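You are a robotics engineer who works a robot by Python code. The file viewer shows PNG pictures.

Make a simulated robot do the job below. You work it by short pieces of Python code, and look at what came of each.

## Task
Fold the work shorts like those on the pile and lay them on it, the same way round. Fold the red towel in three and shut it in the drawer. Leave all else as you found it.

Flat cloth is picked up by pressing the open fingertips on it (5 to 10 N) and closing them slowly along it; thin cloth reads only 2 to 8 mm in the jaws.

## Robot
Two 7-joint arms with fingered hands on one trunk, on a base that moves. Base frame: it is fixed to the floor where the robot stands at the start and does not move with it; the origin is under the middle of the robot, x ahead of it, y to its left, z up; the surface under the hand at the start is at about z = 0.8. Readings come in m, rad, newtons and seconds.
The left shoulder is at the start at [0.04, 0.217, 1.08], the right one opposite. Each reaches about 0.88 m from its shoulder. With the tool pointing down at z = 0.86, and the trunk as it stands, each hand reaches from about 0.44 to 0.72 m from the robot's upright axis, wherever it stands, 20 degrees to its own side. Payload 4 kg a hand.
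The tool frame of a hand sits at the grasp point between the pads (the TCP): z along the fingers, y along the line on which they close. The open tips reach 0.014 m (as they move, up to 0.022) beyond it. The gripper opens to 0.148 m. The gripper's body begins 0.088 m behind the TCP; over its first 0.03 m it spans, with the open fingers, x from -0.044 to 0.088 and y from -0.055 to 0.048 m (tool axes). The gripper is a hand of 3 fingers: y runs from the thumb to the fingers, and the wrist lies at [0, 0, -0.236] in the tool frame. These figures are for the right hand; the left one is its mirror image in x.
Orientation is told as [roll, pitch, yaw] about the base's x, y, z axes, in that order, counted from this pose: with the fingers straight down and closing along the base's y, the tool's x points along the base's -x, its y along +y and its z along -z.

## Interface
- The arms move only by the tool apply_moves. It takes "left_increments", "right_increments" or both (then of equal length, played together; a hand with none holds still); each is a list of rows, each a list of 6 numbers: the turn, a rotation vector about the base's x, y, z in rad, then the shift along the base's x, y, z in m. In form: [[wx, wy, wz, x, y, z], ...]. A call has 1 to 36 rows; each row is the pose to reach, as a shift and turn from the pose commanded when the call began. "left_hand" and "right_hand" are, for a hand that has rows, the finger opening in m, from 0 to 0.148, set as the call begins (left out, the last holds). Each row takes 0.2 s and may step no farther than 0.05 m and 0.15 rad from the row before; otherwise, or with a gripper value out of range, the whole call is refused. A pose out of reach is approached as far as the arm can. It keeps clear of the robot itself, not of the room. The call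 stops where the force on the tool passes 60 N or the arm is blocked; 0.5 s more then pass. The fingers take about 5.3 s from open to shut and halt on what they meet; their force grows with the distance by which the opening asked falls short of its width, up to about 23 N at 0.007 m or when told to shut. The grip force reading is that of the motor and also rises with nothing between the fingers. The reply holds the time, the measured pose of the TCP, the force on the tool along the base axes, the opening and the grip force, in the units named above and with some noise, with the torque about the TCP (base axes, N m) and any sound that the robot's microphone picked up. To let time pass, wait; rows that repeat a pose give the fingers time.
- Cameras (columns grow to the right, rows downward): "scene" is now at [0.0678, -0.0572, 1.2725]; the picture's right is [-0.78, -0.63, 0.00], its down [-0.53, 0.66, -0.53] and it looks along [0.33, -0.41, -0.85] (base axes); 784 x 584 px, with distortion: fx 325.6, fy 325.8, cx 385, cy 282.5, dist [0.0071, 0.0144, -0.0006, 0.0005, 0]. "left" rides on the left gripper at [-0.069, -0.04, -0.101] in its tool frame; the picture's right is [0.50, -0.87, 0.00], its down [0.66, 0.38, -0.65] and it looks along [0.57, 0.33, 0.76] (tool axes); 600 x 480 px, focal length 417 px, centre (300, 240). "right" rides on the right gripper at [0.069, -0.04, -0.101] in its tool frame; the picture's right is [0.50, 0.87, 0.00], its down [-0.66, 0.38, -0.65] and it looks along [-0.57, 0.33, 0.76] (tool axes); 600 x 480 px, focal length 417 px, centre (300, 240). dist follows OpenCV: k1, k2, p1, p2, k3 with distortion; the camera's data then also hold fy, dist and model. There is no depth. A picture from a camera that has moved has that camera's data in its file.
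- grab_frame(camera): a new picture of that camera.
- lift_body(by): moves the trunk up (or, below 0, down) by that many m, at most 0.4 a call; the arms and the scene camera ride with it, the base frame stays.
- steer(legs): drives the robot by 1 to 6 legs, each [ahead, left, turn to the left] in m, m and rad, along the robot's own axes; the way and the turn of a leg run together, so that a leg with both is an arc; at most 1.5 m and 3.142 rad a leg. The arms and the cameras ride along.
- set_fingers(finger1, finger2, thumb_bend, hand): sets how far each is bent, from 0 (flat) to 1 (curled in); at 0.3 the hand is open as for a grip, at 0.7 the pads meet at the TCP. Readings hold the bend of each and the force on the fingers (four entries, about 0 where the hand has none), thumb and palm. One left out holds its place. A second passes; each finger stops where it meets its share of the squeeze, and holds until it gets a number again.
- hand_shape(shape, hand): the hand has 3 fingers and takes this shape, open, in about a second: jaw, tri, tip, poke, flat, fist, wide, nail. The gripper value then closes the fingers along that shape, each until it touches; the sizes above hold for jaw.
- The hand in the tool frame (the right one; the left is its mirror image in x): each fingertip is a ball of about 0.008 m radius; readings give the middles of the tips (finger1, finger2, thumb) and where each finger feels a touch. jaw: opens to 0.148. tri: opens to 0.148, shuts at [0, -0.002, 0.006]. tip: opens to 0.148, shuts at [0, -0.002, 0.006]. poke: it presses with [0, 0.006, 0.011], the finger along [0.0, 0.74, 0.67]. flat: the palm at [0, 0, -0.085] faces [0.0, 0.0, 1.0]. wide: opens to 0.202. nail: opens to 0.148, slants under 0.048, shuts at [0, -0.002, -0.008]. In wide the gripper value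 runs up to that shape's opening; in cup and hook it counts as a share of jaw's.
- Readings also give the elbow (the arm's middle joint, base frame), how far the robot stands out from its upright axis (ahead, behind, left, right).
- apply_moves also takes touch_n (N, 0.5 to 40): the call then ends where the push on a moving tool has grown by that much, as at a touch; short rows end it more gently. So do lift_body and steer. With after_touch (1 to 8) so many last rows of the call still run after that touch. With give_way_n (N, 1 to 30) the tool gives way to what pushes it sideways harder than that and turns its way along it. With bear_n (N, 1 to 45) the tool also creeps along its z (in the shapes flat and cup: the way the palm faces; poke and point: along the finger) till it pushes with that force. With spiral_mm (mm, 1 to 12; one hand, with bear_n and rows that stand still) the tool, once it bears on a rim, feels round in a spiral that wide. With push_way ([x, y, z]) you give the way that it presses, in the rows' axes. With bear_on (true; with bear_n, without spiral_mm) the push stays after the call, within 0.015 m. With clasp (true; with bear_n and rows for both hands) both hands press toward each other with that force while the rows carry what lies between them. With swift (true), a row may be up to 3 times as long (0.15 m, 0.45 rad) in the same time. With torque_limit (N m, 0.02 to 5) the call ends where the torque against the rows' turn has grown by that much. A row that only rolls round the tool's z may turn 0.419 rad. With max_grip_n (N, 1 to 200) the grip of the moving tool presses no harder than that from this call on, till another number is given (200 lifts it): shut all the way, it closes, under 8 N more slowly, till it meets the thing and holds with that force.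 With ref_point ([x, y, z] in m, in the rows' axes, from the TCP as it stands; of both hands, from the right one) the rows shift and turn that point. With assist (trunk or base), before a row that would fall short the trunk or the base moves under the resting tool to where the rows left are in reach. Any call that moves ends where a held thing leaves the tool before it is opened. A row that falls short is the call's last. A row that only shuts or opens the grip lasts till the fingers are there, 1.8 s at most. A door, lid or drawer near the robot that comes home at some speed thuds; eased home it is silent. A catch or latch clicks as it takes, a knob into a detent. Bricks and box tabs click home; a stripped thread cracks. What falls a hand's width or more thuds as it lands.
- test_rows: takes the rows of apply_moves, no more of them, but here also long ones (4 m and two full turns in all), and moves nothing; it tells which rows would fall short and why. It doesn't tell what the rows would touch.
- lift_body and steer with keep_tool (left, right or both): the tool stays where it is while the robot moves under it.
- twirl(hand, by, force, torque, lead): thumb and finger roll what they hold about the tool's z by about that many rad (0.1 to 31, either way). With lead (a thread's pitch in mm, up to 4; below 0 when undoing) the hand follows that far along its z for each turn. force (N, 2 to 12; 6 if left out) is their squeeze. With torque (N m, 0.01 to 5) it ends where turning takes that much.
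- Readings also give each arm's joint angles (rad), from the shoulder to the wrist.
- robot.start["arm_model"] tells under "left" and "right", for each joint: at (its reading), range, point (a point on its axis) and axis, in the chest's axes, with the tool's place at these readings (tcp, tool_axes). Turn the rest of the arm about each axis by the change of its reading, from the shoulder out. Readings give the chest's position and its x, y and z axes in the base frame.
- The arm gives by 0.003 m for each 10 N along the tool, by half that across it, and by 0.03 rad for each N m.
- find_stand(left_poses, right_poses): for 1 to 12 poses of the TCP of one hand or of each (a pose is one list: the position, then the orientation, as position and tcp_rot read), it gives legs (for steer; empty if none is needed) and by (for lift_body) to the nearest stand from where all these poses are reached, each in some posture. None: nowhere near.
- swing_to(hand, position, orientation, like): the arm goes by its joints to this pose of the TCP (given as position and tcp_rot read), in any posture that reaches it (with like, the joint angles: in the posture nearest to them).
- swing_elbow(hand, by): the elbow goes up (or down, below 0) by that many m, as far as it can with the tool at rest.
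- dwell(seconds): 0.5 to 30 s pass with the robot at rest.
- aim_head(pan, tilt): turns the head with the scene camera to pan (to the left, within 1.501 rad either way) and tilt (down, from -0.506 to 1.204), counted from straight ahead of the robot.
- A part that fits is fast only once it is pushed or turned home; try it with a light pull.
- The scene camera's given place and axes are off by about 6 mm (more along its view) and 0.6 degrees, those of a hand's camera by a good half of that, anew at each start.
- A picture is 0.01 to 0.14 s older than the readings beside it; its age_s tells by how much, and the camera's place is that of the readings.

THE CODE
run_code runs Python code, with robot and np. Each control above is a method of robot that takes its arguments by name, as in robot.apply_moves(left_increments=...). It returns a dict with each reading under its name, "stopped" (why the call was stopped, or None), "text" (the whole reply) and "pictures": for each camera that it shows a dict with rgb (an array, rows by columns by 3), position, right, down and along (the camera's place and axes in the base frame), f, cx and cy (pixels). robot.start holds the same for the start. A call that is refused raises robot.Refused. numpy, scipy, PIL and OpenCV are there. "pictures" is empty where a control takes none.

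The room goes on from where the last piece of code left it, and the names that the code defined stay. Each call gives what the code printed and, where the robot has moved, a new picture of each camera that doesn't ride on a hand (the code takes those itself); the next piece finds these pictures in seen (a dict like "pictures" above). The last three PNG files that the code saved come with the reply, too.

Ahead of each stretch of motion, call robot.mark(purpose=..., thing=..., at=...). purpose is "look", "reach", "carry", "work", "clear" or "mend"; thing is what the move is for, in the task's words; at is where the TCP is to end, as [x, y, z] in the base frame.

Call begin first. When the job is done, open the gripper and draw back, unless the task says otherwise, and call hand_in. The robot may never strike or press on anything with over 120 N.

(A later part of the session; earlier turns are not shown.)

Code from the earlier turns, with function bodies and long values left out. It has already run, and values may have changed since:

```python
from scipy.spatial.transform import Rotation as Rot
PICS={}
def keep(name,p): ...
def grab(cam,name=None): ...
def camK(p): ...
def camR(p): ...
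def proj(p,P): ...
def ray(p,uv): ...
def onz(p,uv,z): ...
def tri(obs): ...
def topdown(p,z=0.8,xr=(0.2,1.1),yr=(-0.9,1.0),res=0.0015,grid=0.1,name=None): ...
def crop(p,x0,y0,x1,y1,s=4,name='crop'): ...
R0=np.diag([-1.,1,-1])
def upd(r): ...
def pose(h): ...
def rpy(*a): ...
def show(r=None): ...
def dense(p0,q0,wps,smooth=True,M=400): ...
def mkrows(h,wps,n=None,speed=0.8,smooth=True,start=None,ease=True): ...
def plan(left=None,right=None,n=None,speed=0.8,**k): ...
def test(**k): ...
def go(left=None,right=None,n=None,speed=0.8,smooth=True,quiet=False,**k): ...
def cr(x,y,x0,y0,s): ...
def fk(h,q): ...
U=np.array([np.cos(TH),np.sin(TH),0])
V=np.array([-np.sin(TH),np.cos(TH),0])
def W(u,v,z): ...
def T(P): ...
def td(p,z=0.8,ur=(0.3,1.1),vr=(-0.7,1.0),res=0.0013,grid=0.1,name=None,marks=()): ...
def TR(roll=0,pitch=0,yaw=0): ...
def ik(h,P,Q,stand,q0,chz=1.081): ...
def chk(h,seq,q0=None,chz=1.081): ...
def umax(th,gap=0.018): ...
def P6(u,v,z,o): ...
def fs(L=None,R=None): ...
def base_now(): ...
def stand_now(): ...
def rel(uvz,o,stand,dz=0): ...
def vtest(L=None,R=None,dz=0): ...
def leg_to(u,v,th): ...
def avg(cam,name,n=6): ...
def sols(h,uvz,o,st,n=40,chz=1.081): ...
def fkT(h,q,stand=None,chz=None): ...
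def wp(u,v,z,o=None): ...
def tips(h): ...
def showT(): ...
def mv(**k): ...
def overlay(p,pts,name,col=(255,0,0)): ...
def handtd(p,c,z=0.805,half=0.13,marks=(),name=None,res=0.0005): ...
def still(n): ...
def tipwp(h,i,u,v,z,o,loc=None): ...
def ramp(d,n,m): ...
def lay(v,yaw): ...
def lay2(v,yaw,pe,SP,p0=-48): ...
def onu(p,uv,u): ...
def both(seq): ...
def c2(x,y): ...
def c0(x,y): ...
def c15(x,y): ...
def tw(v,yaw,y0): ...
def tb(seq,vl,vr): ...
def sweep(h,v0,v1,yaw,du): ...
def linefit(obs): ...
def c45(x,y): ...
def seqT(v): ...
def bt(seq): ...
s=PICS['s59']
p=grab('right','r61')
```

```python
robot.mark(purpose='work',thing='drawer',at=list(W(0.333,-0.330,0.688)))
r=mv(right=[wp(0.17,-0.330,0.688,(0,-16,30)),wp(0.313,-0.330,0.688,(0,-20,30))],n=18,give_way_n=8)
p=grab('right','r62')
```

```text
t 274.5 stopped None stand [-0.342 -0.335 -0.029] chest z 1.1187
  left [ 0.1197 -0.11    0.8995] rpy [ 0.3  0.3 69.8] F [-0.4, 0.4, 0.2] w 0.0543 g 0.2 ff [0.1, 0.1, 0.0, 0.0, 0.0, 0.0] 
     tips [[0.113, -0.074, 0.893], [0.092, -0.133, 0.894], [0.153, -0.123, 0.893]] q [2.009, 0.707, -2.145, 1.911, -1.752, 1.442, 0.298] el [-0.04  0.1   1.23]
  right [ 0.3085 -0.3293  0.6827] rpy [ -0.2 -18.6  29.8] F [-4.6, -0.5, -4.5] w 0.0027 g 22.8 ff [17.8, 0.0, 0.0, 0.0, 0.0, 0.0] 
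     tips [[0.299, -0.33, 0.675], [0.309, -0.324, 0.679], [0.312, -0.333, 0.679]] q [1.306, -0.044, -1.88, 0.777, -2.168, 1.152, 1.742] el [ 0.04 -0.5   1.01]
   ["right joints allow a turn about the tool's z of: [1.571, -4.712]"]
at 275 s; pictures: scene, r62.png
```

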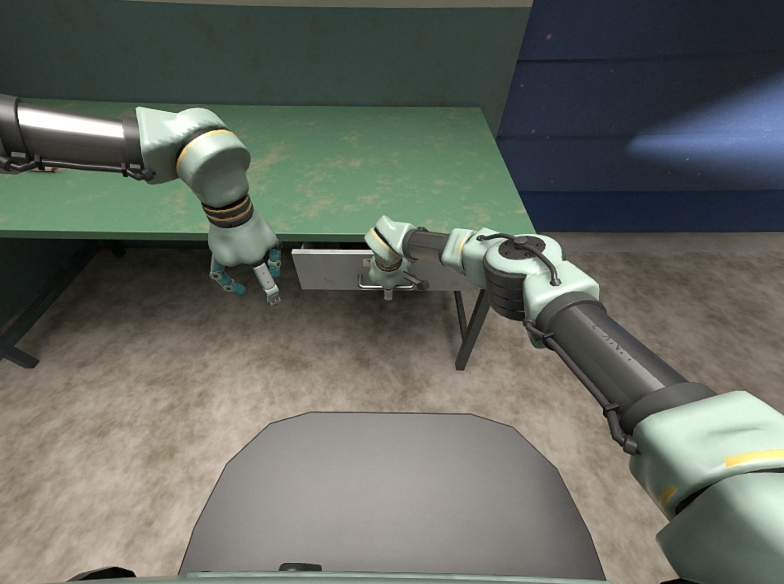

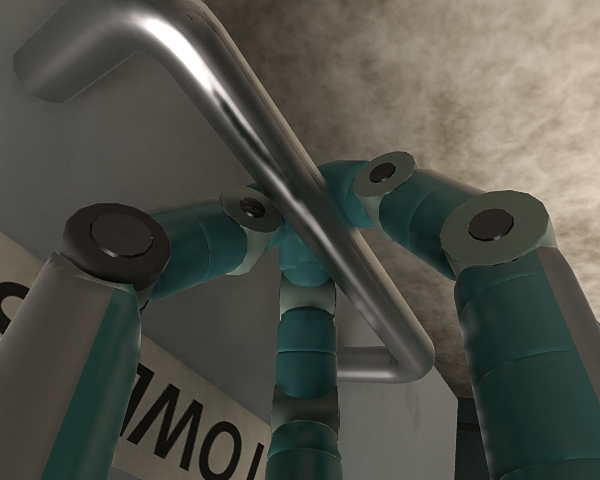

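```python
p=PICS['r62']
print([T(x).round(4).tolist() for x in onz(p,[(235,110),(300,200),(400,340)],0.695)])
r=upd(robot.apply_moves(right_increments=ramp(0.040*U,12,12),touch_n=8));showT()
print(r['text'])
p=grab('right','r63')
print([T(x).round(4).tolist() for x in onz(p,[(235,110),(300,200),(400,340)],0.695)])
```

```text
[[0.2936, -0.3732, 0.695], [0.2934, -0.3466, 0.695], [0.293, -0.2808, 0.695]]
t 277.3 stopped None stand [-0.342 -0.335  0.086] chest z 1.1171
  left [ 0.1197 -0.1098  0.8994] rpy [ 0.3  0.3 69.8] F [-0.3, -0.4, 0.1] w 0.0543 g 0.1 ff [0.0, 0.1, 0.0, 0.0, 0.0, 0.1] 
     tips [[0.113, -0.074, 0.893], [0.092, -0.132, 0.894], [0.153, -0.123, 0.893]] q [2.019, 0.703, -2.157, 1.911, -1.74, 1.433, 0.298] el [-0.04  0.1   1.23]
  right [ 0.3409 -0.329   0.6825] rpy [ -0.1 -18.8  29.7] F [-2.5, 0.0, -5.0] w 0.0027 g 23.0 ff [18.4, 0.0, 0.0, 0.0, 0.0, 0.0] 
     tips [[0.332, -0.329, 0.676], [0.341, -0.323, 0.678], [0.345, -0.333, 0.679]] q [1.213, -0.271, -1.494, 0.175, -2.297, 1.141, 1.293] el [ 0.01 -0.42  1.  ]
   ['right hand out of reach, approached as far as the arm can: row 11 (row 11: the arm is stretched; short by 0.006 m and 0.0 rad)', "right joints allow a turn about the tool's z of: [1.745, -4.363]"]
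t: 277.3
left_position: [0.109, -0.1204, 0.8994]
left_tcp_rot: [0.007, -0.003, 1.126]
left_force: [-0.3, -0.4, 0.1]
left_wrist_torque: [0.07, -0.05, 0.04]
left_width: 0.0543
left_grasp_force: 0.1
left_shape: jaw
left_bend: [0.55, 0.55, 0.56]
left_finger forces: [0.0, 0.1, 0.0, 0.0, 0.0, 0.1]
left_fingertips: [[-0.0316, 0.0182, 0.0066], [0.0308, 0.0184, 0.0058], [0.0008, -0.0361, 0.0061]]
left_joint angles: [2.019, 0.703, -2.157, 1.911, -1.74, 1.433, 0.298]
left_elbow: [-0.026, 0.105, 1.229]
right_position: [0.3091, -0.3591, 0.6825]
right_tcp_rot: [-0.169, -0.283, 0.45]
right_force: [-2.5, 0.0, -5.0]
right_wrist_torque: [0.0, -0.04, 0.01]
right_width: 0.0027
right_grasp_force: 23.0
right_shape: jaw
right_bend: [0.69, 0.72, 0.72]
right_finger forces: [18.4, 0.0, 0.0, 0.0, 0.0, 0.0]
right_fingertips: [[0.0096, 0.005, 0.0034], [-0.002, 0.0053, 0.0041], [-0.0003, -0.0046, 0.0046]]
right_touch: [[0.008, 0.0047, -0.0009], -, -]
right_joint angles: [1.213, -0.271, -1.494, 0.175, -2.297, 1.141, 1.293]
right_elbow: [-0.024, -0.421, 0.998]
right hand out of reach, approached as far as the arm can: row 11 (row 11: the arm is stretched; short by 0.006 m and 0.0 rad)
right joints allow a turn about the tool's z of: [1.745, -4.363]
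trunk travel left (down, up): [-0.288, 0.217]
robot x, y, heading: [-0.3719, -0.3017, -0.091]
stands out: [0.71, 0.28, 0.51, 0.28]
chest position: [-0.3737, -0.2979, 1.1171]
chest axes: [[0.9958, -0.0915, -0.0033], [0.0915, 0.9958, -0.0007], [0.0033, 0.0004, 1.0]]
head pan, tilt: [0.002, 0.848]
[[0.3255, -0.3732, 0.695], [0.3252, -0.3467, 0.695], [0.3251, -0.2811, 0.695]]
at 277 s; pictures: scene, r63.png
```

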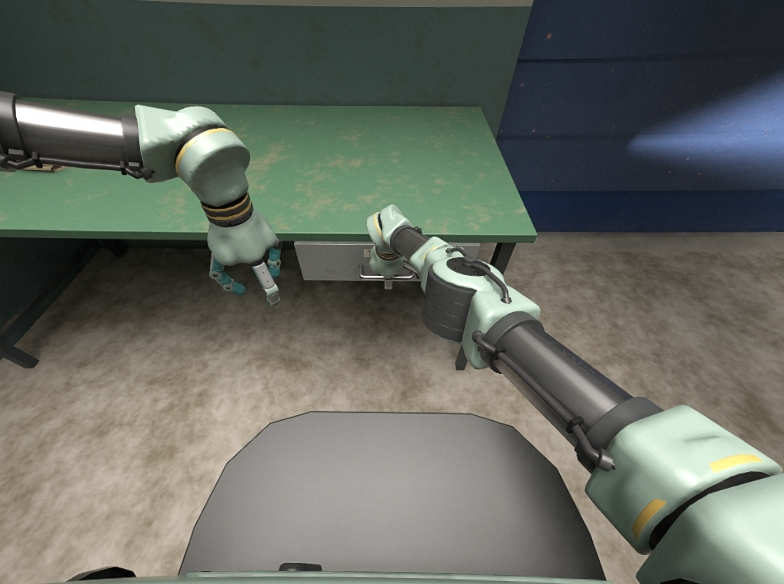

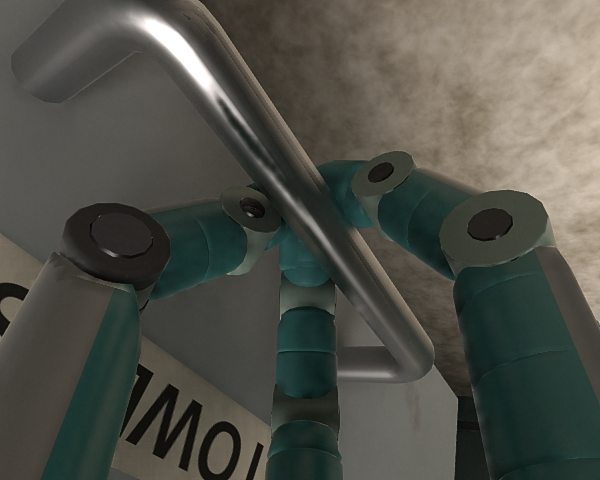

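```python
rows=[]
n=8
for i in range(n):
    a=np.radians(-6)*min(1,(i+1)/5)
    d=U*0.016*(i+1)/n-U*0.005*min(1,(i+1)/2)*0   # straight along the runners
    rows.append(list(V*a)+list(d))
rp=list(-0.010*U+np.array([0,0,0.010]))
t=robot.test_rows(right_increments=rows,ref_point=rp);print(t['text'])
```

```text
every row is in reach
right fingertips at the last pose, as now bent (base frame): [[0.319, -0.361, 0.682], [0.328, -0.356, 0.686], [0.33, -0.365, 0.687]]
at 277 s; pictures: scene
```

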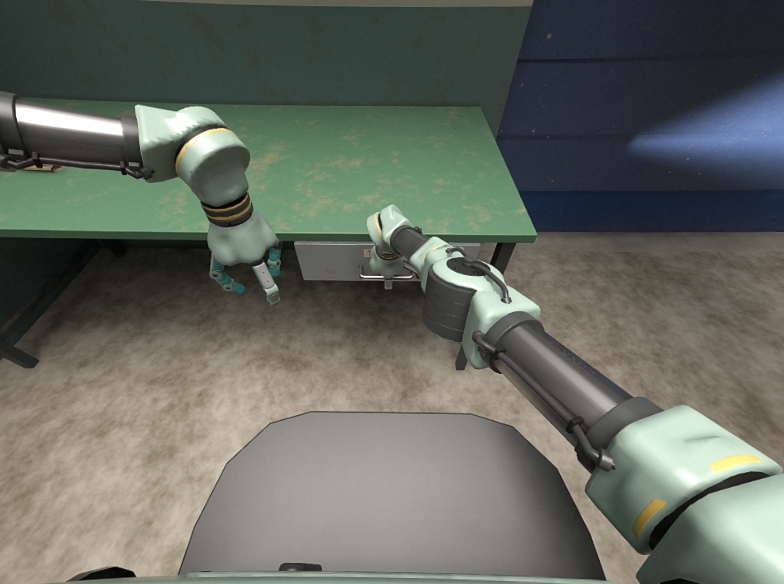

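```python
r=upd(robot.apply_moves(right_increments=rows,ref_point=rp,touch_n=9));showT()
p=grab('right','r64')
print([T(x).round(4).tolist() for x in onz(p,[(235,110),(300,200),(400,340)],0.695)])
```

```text
t 279.3 stopped stopped in row 7 (right hand): the force on the tool changed by as much as was asked; the commanded pose now lies on the row's line, as far along as the tool got stand [-0.342 -0.335  0.086] chest z 1.1172
  left [ 0.1196 -0.1097  0.8995] rpy [ 0.3  0.3 69.8] F [-0.6, 0.0, -0.2] w 0.0543 g 0.0 ff [0.1, 0.1, 0.0, 0.0, 0.0, 0.0] 
     tips [[0.113, -0.074, 0.893], [0.092, -0.132, 0.894], [0.153, -0.123, 0.893]] q [2.019, 0.703, -2.157, 1.911, -1.742, 1.433, 0.297] el [-0.04  0.1   1.23]
  right [ 0.3501 -0.3289  0.6812] rpy [ -0.  -24.5  29.7] F [-0.8, 0.9, -5.2] w 0.0024 g 22.8 ff [0.1, 0.1, 0.1, 0.1, 0.0, 0.0] 
     tips [[0.343, -0.33, 0.673], [0.351, -0.323, 0.677], [0.354, -0.333, 0.678]] q [1.204, -0.134, -1.607, 0.501, -2.389, 1.103, 1.578] el [ 0.03 -0.47  0.99]
   ["right joints allow a turn about the tool's z of: [1.571, -4.712]", 'heard: thud', "stopped in row 7 (right hand): the force on the tool changed by as much as was asked; the commanded pose now lies on the row's line, as far along as the tool got"]
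[[0.3306, -0.3741, 0.695], [0.3304, -0.3487, 0.695], [0.3303, -0.2859, 0.695]]
at 279 s; pictures: scene, r64.png
```

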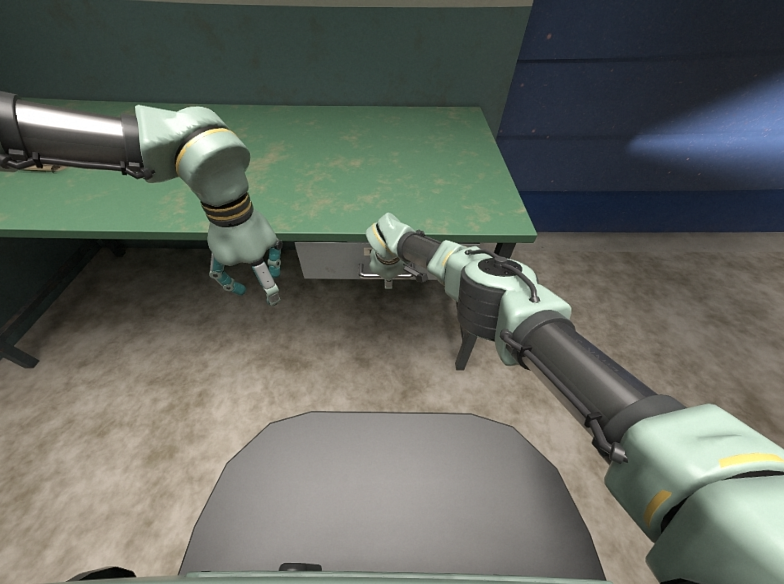

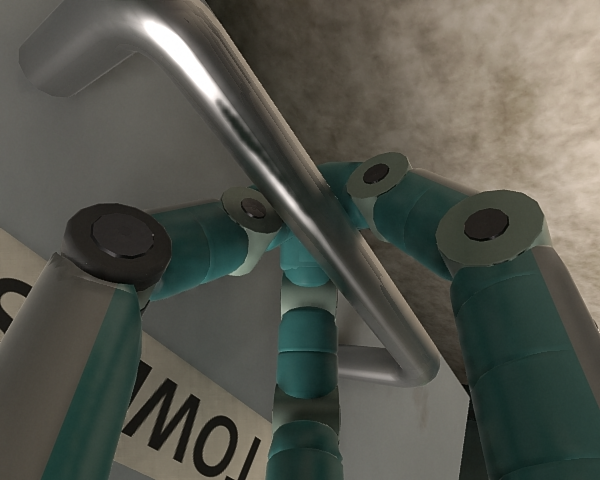

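```python
print(linefit([(PICS['r59'],(300,78)),(PICS['r60'],(262,160)),(PICS['s59'],(356,387))]))
p=PICS['r64']
crop(p,150,40,450,400,2,'c64')
P,q=pose('right')
Rt=(q*R0) if isinstance(R0,Rot) else None
print(type(R0))
for z in (0.686,0.690,0.694):
    B=T(onz(p,[(298,188)],z)[0]);d=B-T(P)
    a=np.radians(24.5)
    up=np.array([-np.sin(a),0,np.cos(a)]);back=np.array([np.cos(a),0,np.sin(a)])
    print(z,B.round(4),'along -z',round(d@up,4),'toward rear',round(d@back,4),'dist cam',np.linalg.norm(B-T(p['position'])).round(4))
```

```text
(array([0.0318, 0.687 ]), array([ 0.0006,  0.0001, -0.0007]))
<class 'numpy.ndarray'>
0.686 [ 0.3372 -0.3455  0.686 ] along -z 0.0097 toward rear -0.0097 dist cam 0.1089
0.69 [ 0.3335 -0.3485  0.69  ] along -z 0.0149 toward rear -0.0115 dist cam 0.1026
0.694 [ 0.3297 -0.3515  0.694 ] along -z 0.0201 toward rear -0.0132 dist cam 0.0964
at 279 s; pictures: c64.png
```

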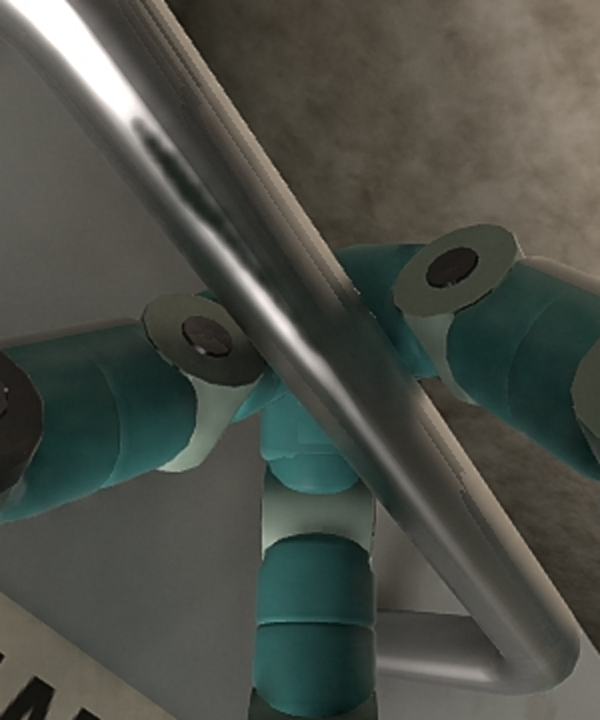

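```python
a=np.radians(24.5)
upv=-np.sin(a)*U+np.cos(a)*np.array([0,0,1.]);backv=np.cos(a)*U+np.sin(a)*np.array([0,0,1.])
rows=[]
for i in range(8):
    f=max(0,(i-1))/6
    rows.append([0,0,0]+list(-0.005*f*backv+0.003*f*upv))
for s_ in (0.008,0.018,0.032,0.048,0.06):
    rows.append([0,0,0]+list(-0.005*backv+s_*upv))
robot.mark(purpose='clear',thing='drawer handle',at=list(pose('right')[0]+np.array(rows[-1][3:])))
r=upd(robot.apply_moves(right_increments=rows,right_hand=0.04));showT()
p=grab('right','r65')
```

```text
t 283.5 stopped None stand [-0.342 -0.335 -0.029] chest z 1.1172
  left [ 0.1194 -0.1099  0.8997] rpy [ 0.3  0.3 69.8] F [-0.6, -0.3, 0.3] w 0.0543 g 0.0 ff [0.0, 0.2, 0.1, 0.0, 0.1, 0.0] 
     tips [[0.113, -0.074, 0.893], [0.091, -0.132, 0.894], [0.153, -0.123, 0.893]] q [2.019, 0.703, -2.157, 1.909, -1.74, 1.433, 0.297] el [-0.04  0.1   1.23]
  right [ 0.3198 -0.3295  0.736 ] rpy [ -0.  -24.5  29.7] F [0.1, 0.5, -0.4] w 0.0405 g 0.1 ff [0.0, 0.1, 0.0, 0.0, 0.0, 0.0] 
     tips [[0.298, -0.329, 0.718], [0.335, -0.305, 0.736], [0.334, -0.354, 0.737]] q [1.316, 0.051, -1.681, 1.0, -2.489, 1.316, 1.803] el [ 0.05 -0.54  1.02]
   ["right joints allow a turn about the tool's z of: [1.396, -5.061]"]
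at 283 s; pictures: scene, r65.png
```

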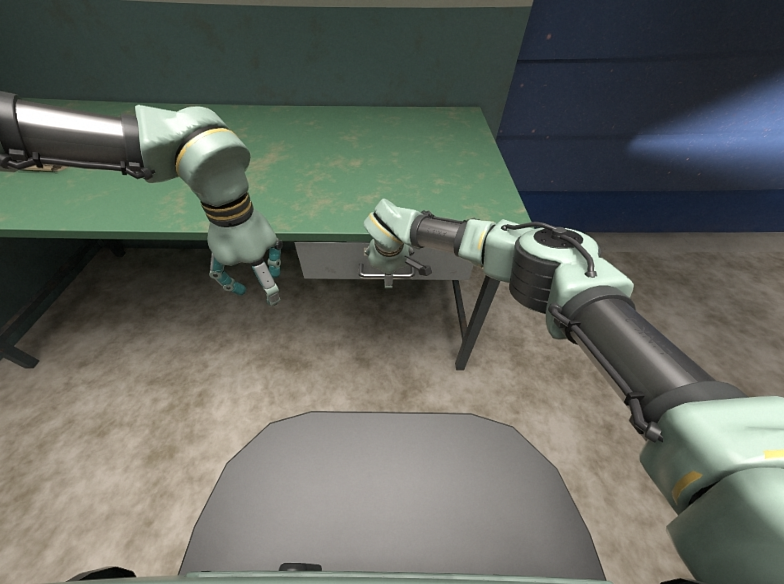

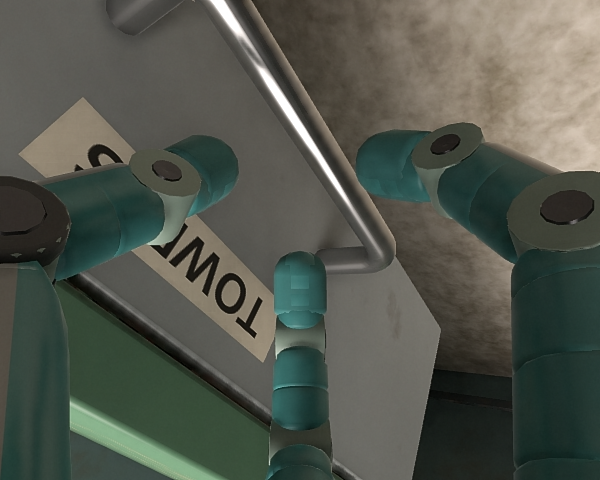

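```python
p=PICS['r65']
for z in (0.687,0.695):
    print(z,[T(x).round(4).tolist() for x in onz(p,[(240,35),(300,128),(365,225)],z)],T(onz(PICS['r64'],[(298,188)],z)[0]).round(4))
print(linefit([(PICS['r64'],(298,188)),(PICS['r65'],(300,128))]))
print(list(PICS.keys()))
t=test(right=[wp(0.26,-0.36,0.79,(0,-18,30)),wp(0.14,-0.50,0.86,(0,0,20))],left=[wp(0.12,-0.10,0.88,(0,0,50)),wp(0.13,-0.10,0.84,(0,0,20))],n=14)
```

```text
0.687 [[0.3388, -0.3741, 0.687], [0.3381, -0.3347, 0.687], [0.336, -0.2779, 0.687]] [ 0.3363 -0.3463  0.687 ]
0.695 [[0.3325, -0.3757, 0.695], [0.3319, -0.3388, 0.695], [0.3298, -0.2857, 0.695]] [ 0.3287 -0.3522  0.695 ]
(array([0.3474, 0.6752]), array([0., 0.]))
['s0', 's1', 's2', 's2a', 'l1', 's3', 'rA', 'l2', 'r2', 'l3', 'r3', 'l4', 'r4', 'l5', 's4', 'l6', 'r6', 'l7', 'r7', 's5', 's6', 's7', 'l8', 'r8', 's8', 's9', 'l9', 'r9', 's10', 'l10', 'r10', 'l11', 's11', 'r11', 'r12', 's12', 'r13', 'r14', 'r15', 's15', 'l16', 'r16', 'l17', 'r17', 's17', 'l18', 'r18', 's18', 'l19', 'r19', 's20', 'l21', 'r21', 's21', 'l22', 'r22', 's22', 'l23', 's23', 'l24', 'r24', 's24', 'l25', 'r25', 's25', 'l26', 's27', 'l27', 's28', 's29', 'l30', 'r30', 'l31', 'r31', 's31', 's32', 'r32', 's33', 's34', 'r34', 's35', 'r35', 's36', 'l36', 'r36', 's37', 's38', 'l38', 'r38', 'l39', 'r39', 's39', 's40', 'l40', 'r40', 'l41', 's42', 's43', 'l43', 'r43', 's44', 's45', 'r45', 'r46', 's46', 'r47', 'r48', 's49', 'r49', 'r50', 'l51', 'r51', 'r52', 'l53', 'r53', 'l54', 'r54', 's54', 'l55', 'r55', 's55', 'l56', 'r56', 's56', 's57', 'r58', 'r59', 's59', 'r60', 'r61', 'r62', 'r63', 'r64', 'r65']
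every row is in reach
left fingertips at the last pose, as now bent (base frame): [[0.145, -0.087, 0.834], [0.085, -0.102, 0.834], [0.129, -0.147, 0.834]]
right fingertips at the last pose, as now bent (base frame): [[0.066, -0.503, 0.854], [0.113, -0.491, 0.854], [0.1, -0.538, 0.855]]
at 283 s; pictures: scene
```

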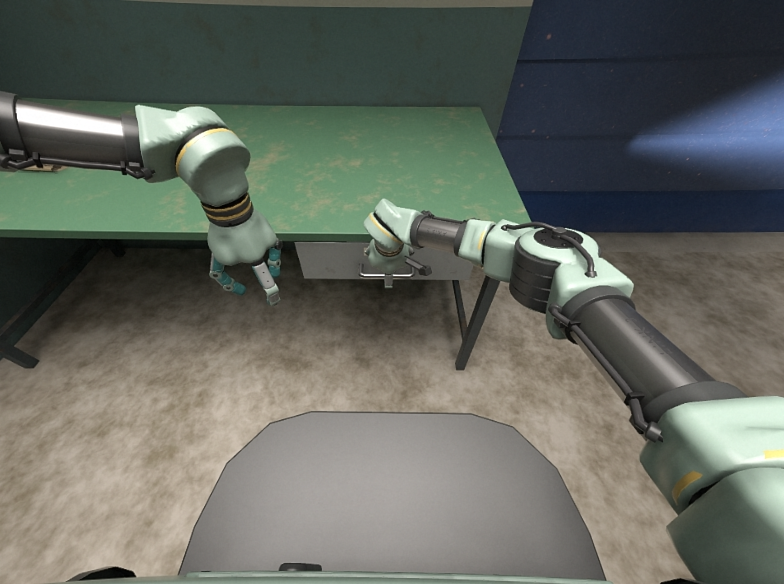

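```python
robot.mark(purpose='clear',thing='drawer',at=list(W(0.14,-0.50,0.86)))
r=mv(right=[wp(0.26,-0.36,0.79,(0,-18,30)),wp(0.14,-0.50,0.86,(0,0,20))],left=[wp(0.125,-0.10,0.81,(0,0,55))],n=14,right_hand=0.11,left_hand=0.11)
s=avg('scene','s66',6)
crop(s,0,90,260,250,4,'c66a')
crop(s,260,190,560,330,3,'c66b')
```

```text
t 286.8 stopped None stand [-0.342 -0.335 -0.029] chest z 1.1172
  left [ 0.1248 -0.1001  0.81  ] rpy [ 0.2 -0.2 55.1] F [-0.6, -0.1, 0.3] w 0.1096 g 0.0 ff [0.0, 0.0, 0.0, 0.0, 0.0, 0.0] 
     tips [[0.13, -0.037, 0.803], [0.068, -0.126, 0.803], [0.177, -0.136, 0.803]] q [1.836, 0.7, -2.206, 1.871, -1.859, 1.265, 0.129] el [-0.02  0.1   1.18]
  right [ 0.1404 -0.4999  0.8606] rpy [-0.1 -0.1 19.9] F [1.2, 1.1, 0.4] w 0.1075 g 0.0 ff [0.0, 0.0, 0.1, 0.1, 0.0, 0.0] 
     tips [[0.079, -0.489, 0.854], [0.181, -0.452, 0.855], [0.162, -0.559, 0.855]] q [1.574, 0.644, -1.639, 1.817, -2.161, 1.819, 1.826] el [ 0.   -0.74  1.12]
   ["left joints allow a turn about the tool's z of: [3.142, -2.967]", "right joints allow a turn about the tool's z of: [1.571, -4.887]"]
at 287 s; pictures: scene, c66a.png, c66b.png
```

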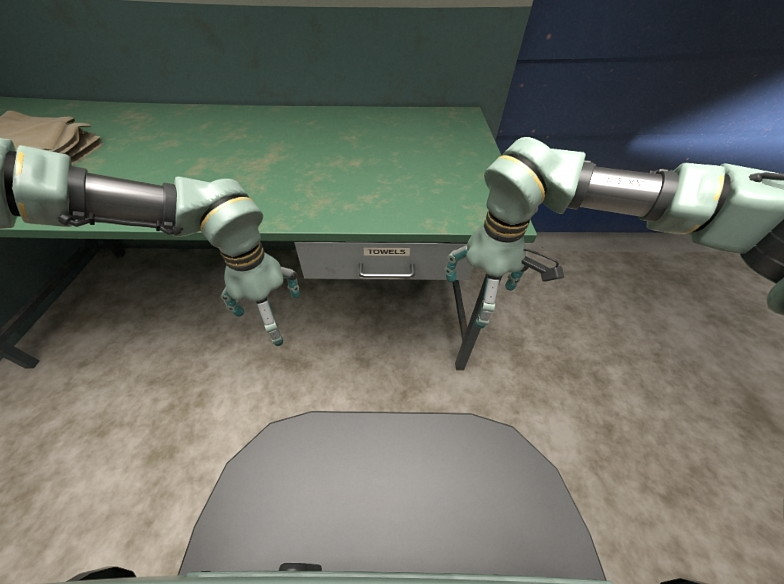

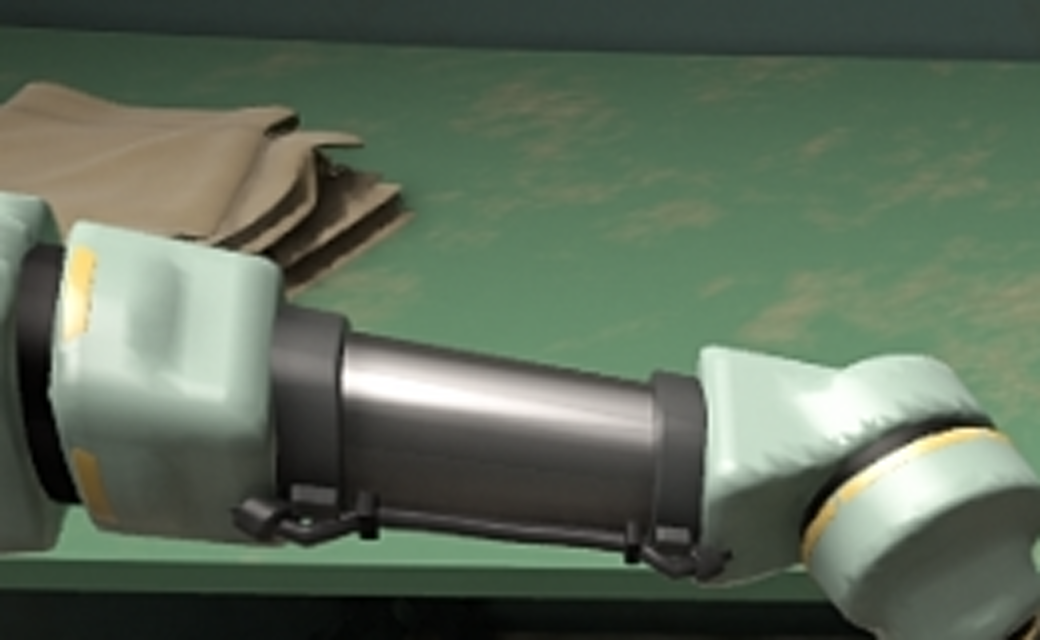

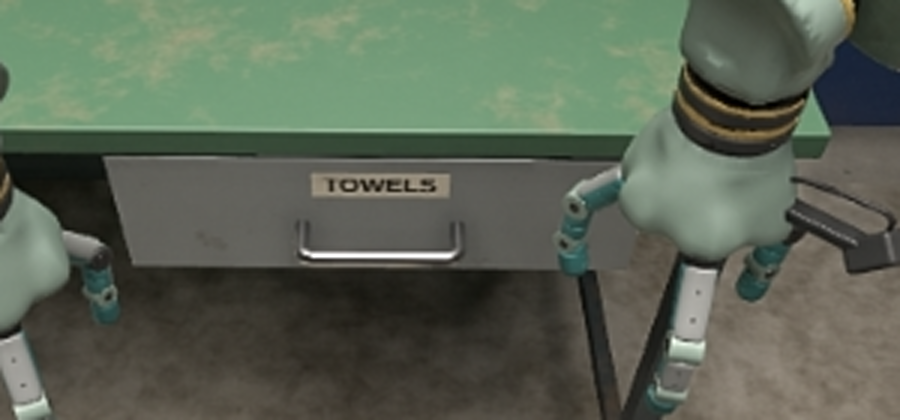

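```python
s=PICS['s66']
for z in (0.687,0.695):
    print(z,[T(x).round(4).tolist() for x in onz(s,[(364,275.3),(410,275.6)],z)])
print('table edge',[T(x).round(4).tolist() for x in onz(s,[(330,233.3),(440,234.2)],0.80)])
print('drawer top edge',[T(x).round(4).tolist() for x in onz(s,[(330,242.5),(440,243.2)],0.772)])
```

```text
0.687 [[0.3378, -0.2751, 0.687], [0.3369, -0.3965, 0.687]]
0.695 [[0.3304, -0.2758, 0.695], [0.3296, -0.3957, 0.695]]
table edge [[0.3736, -0.1956, 0.8], [0.3707, -0.4649, 0.8]]
drawer top edge [[0.3713, -0.1923, 0.772], [0.3693, -0.4683, 0.772]]
at 287 s; pictures: none, as the robot has not moved
```

Request:
hand_in()

```text
Handed in.
```

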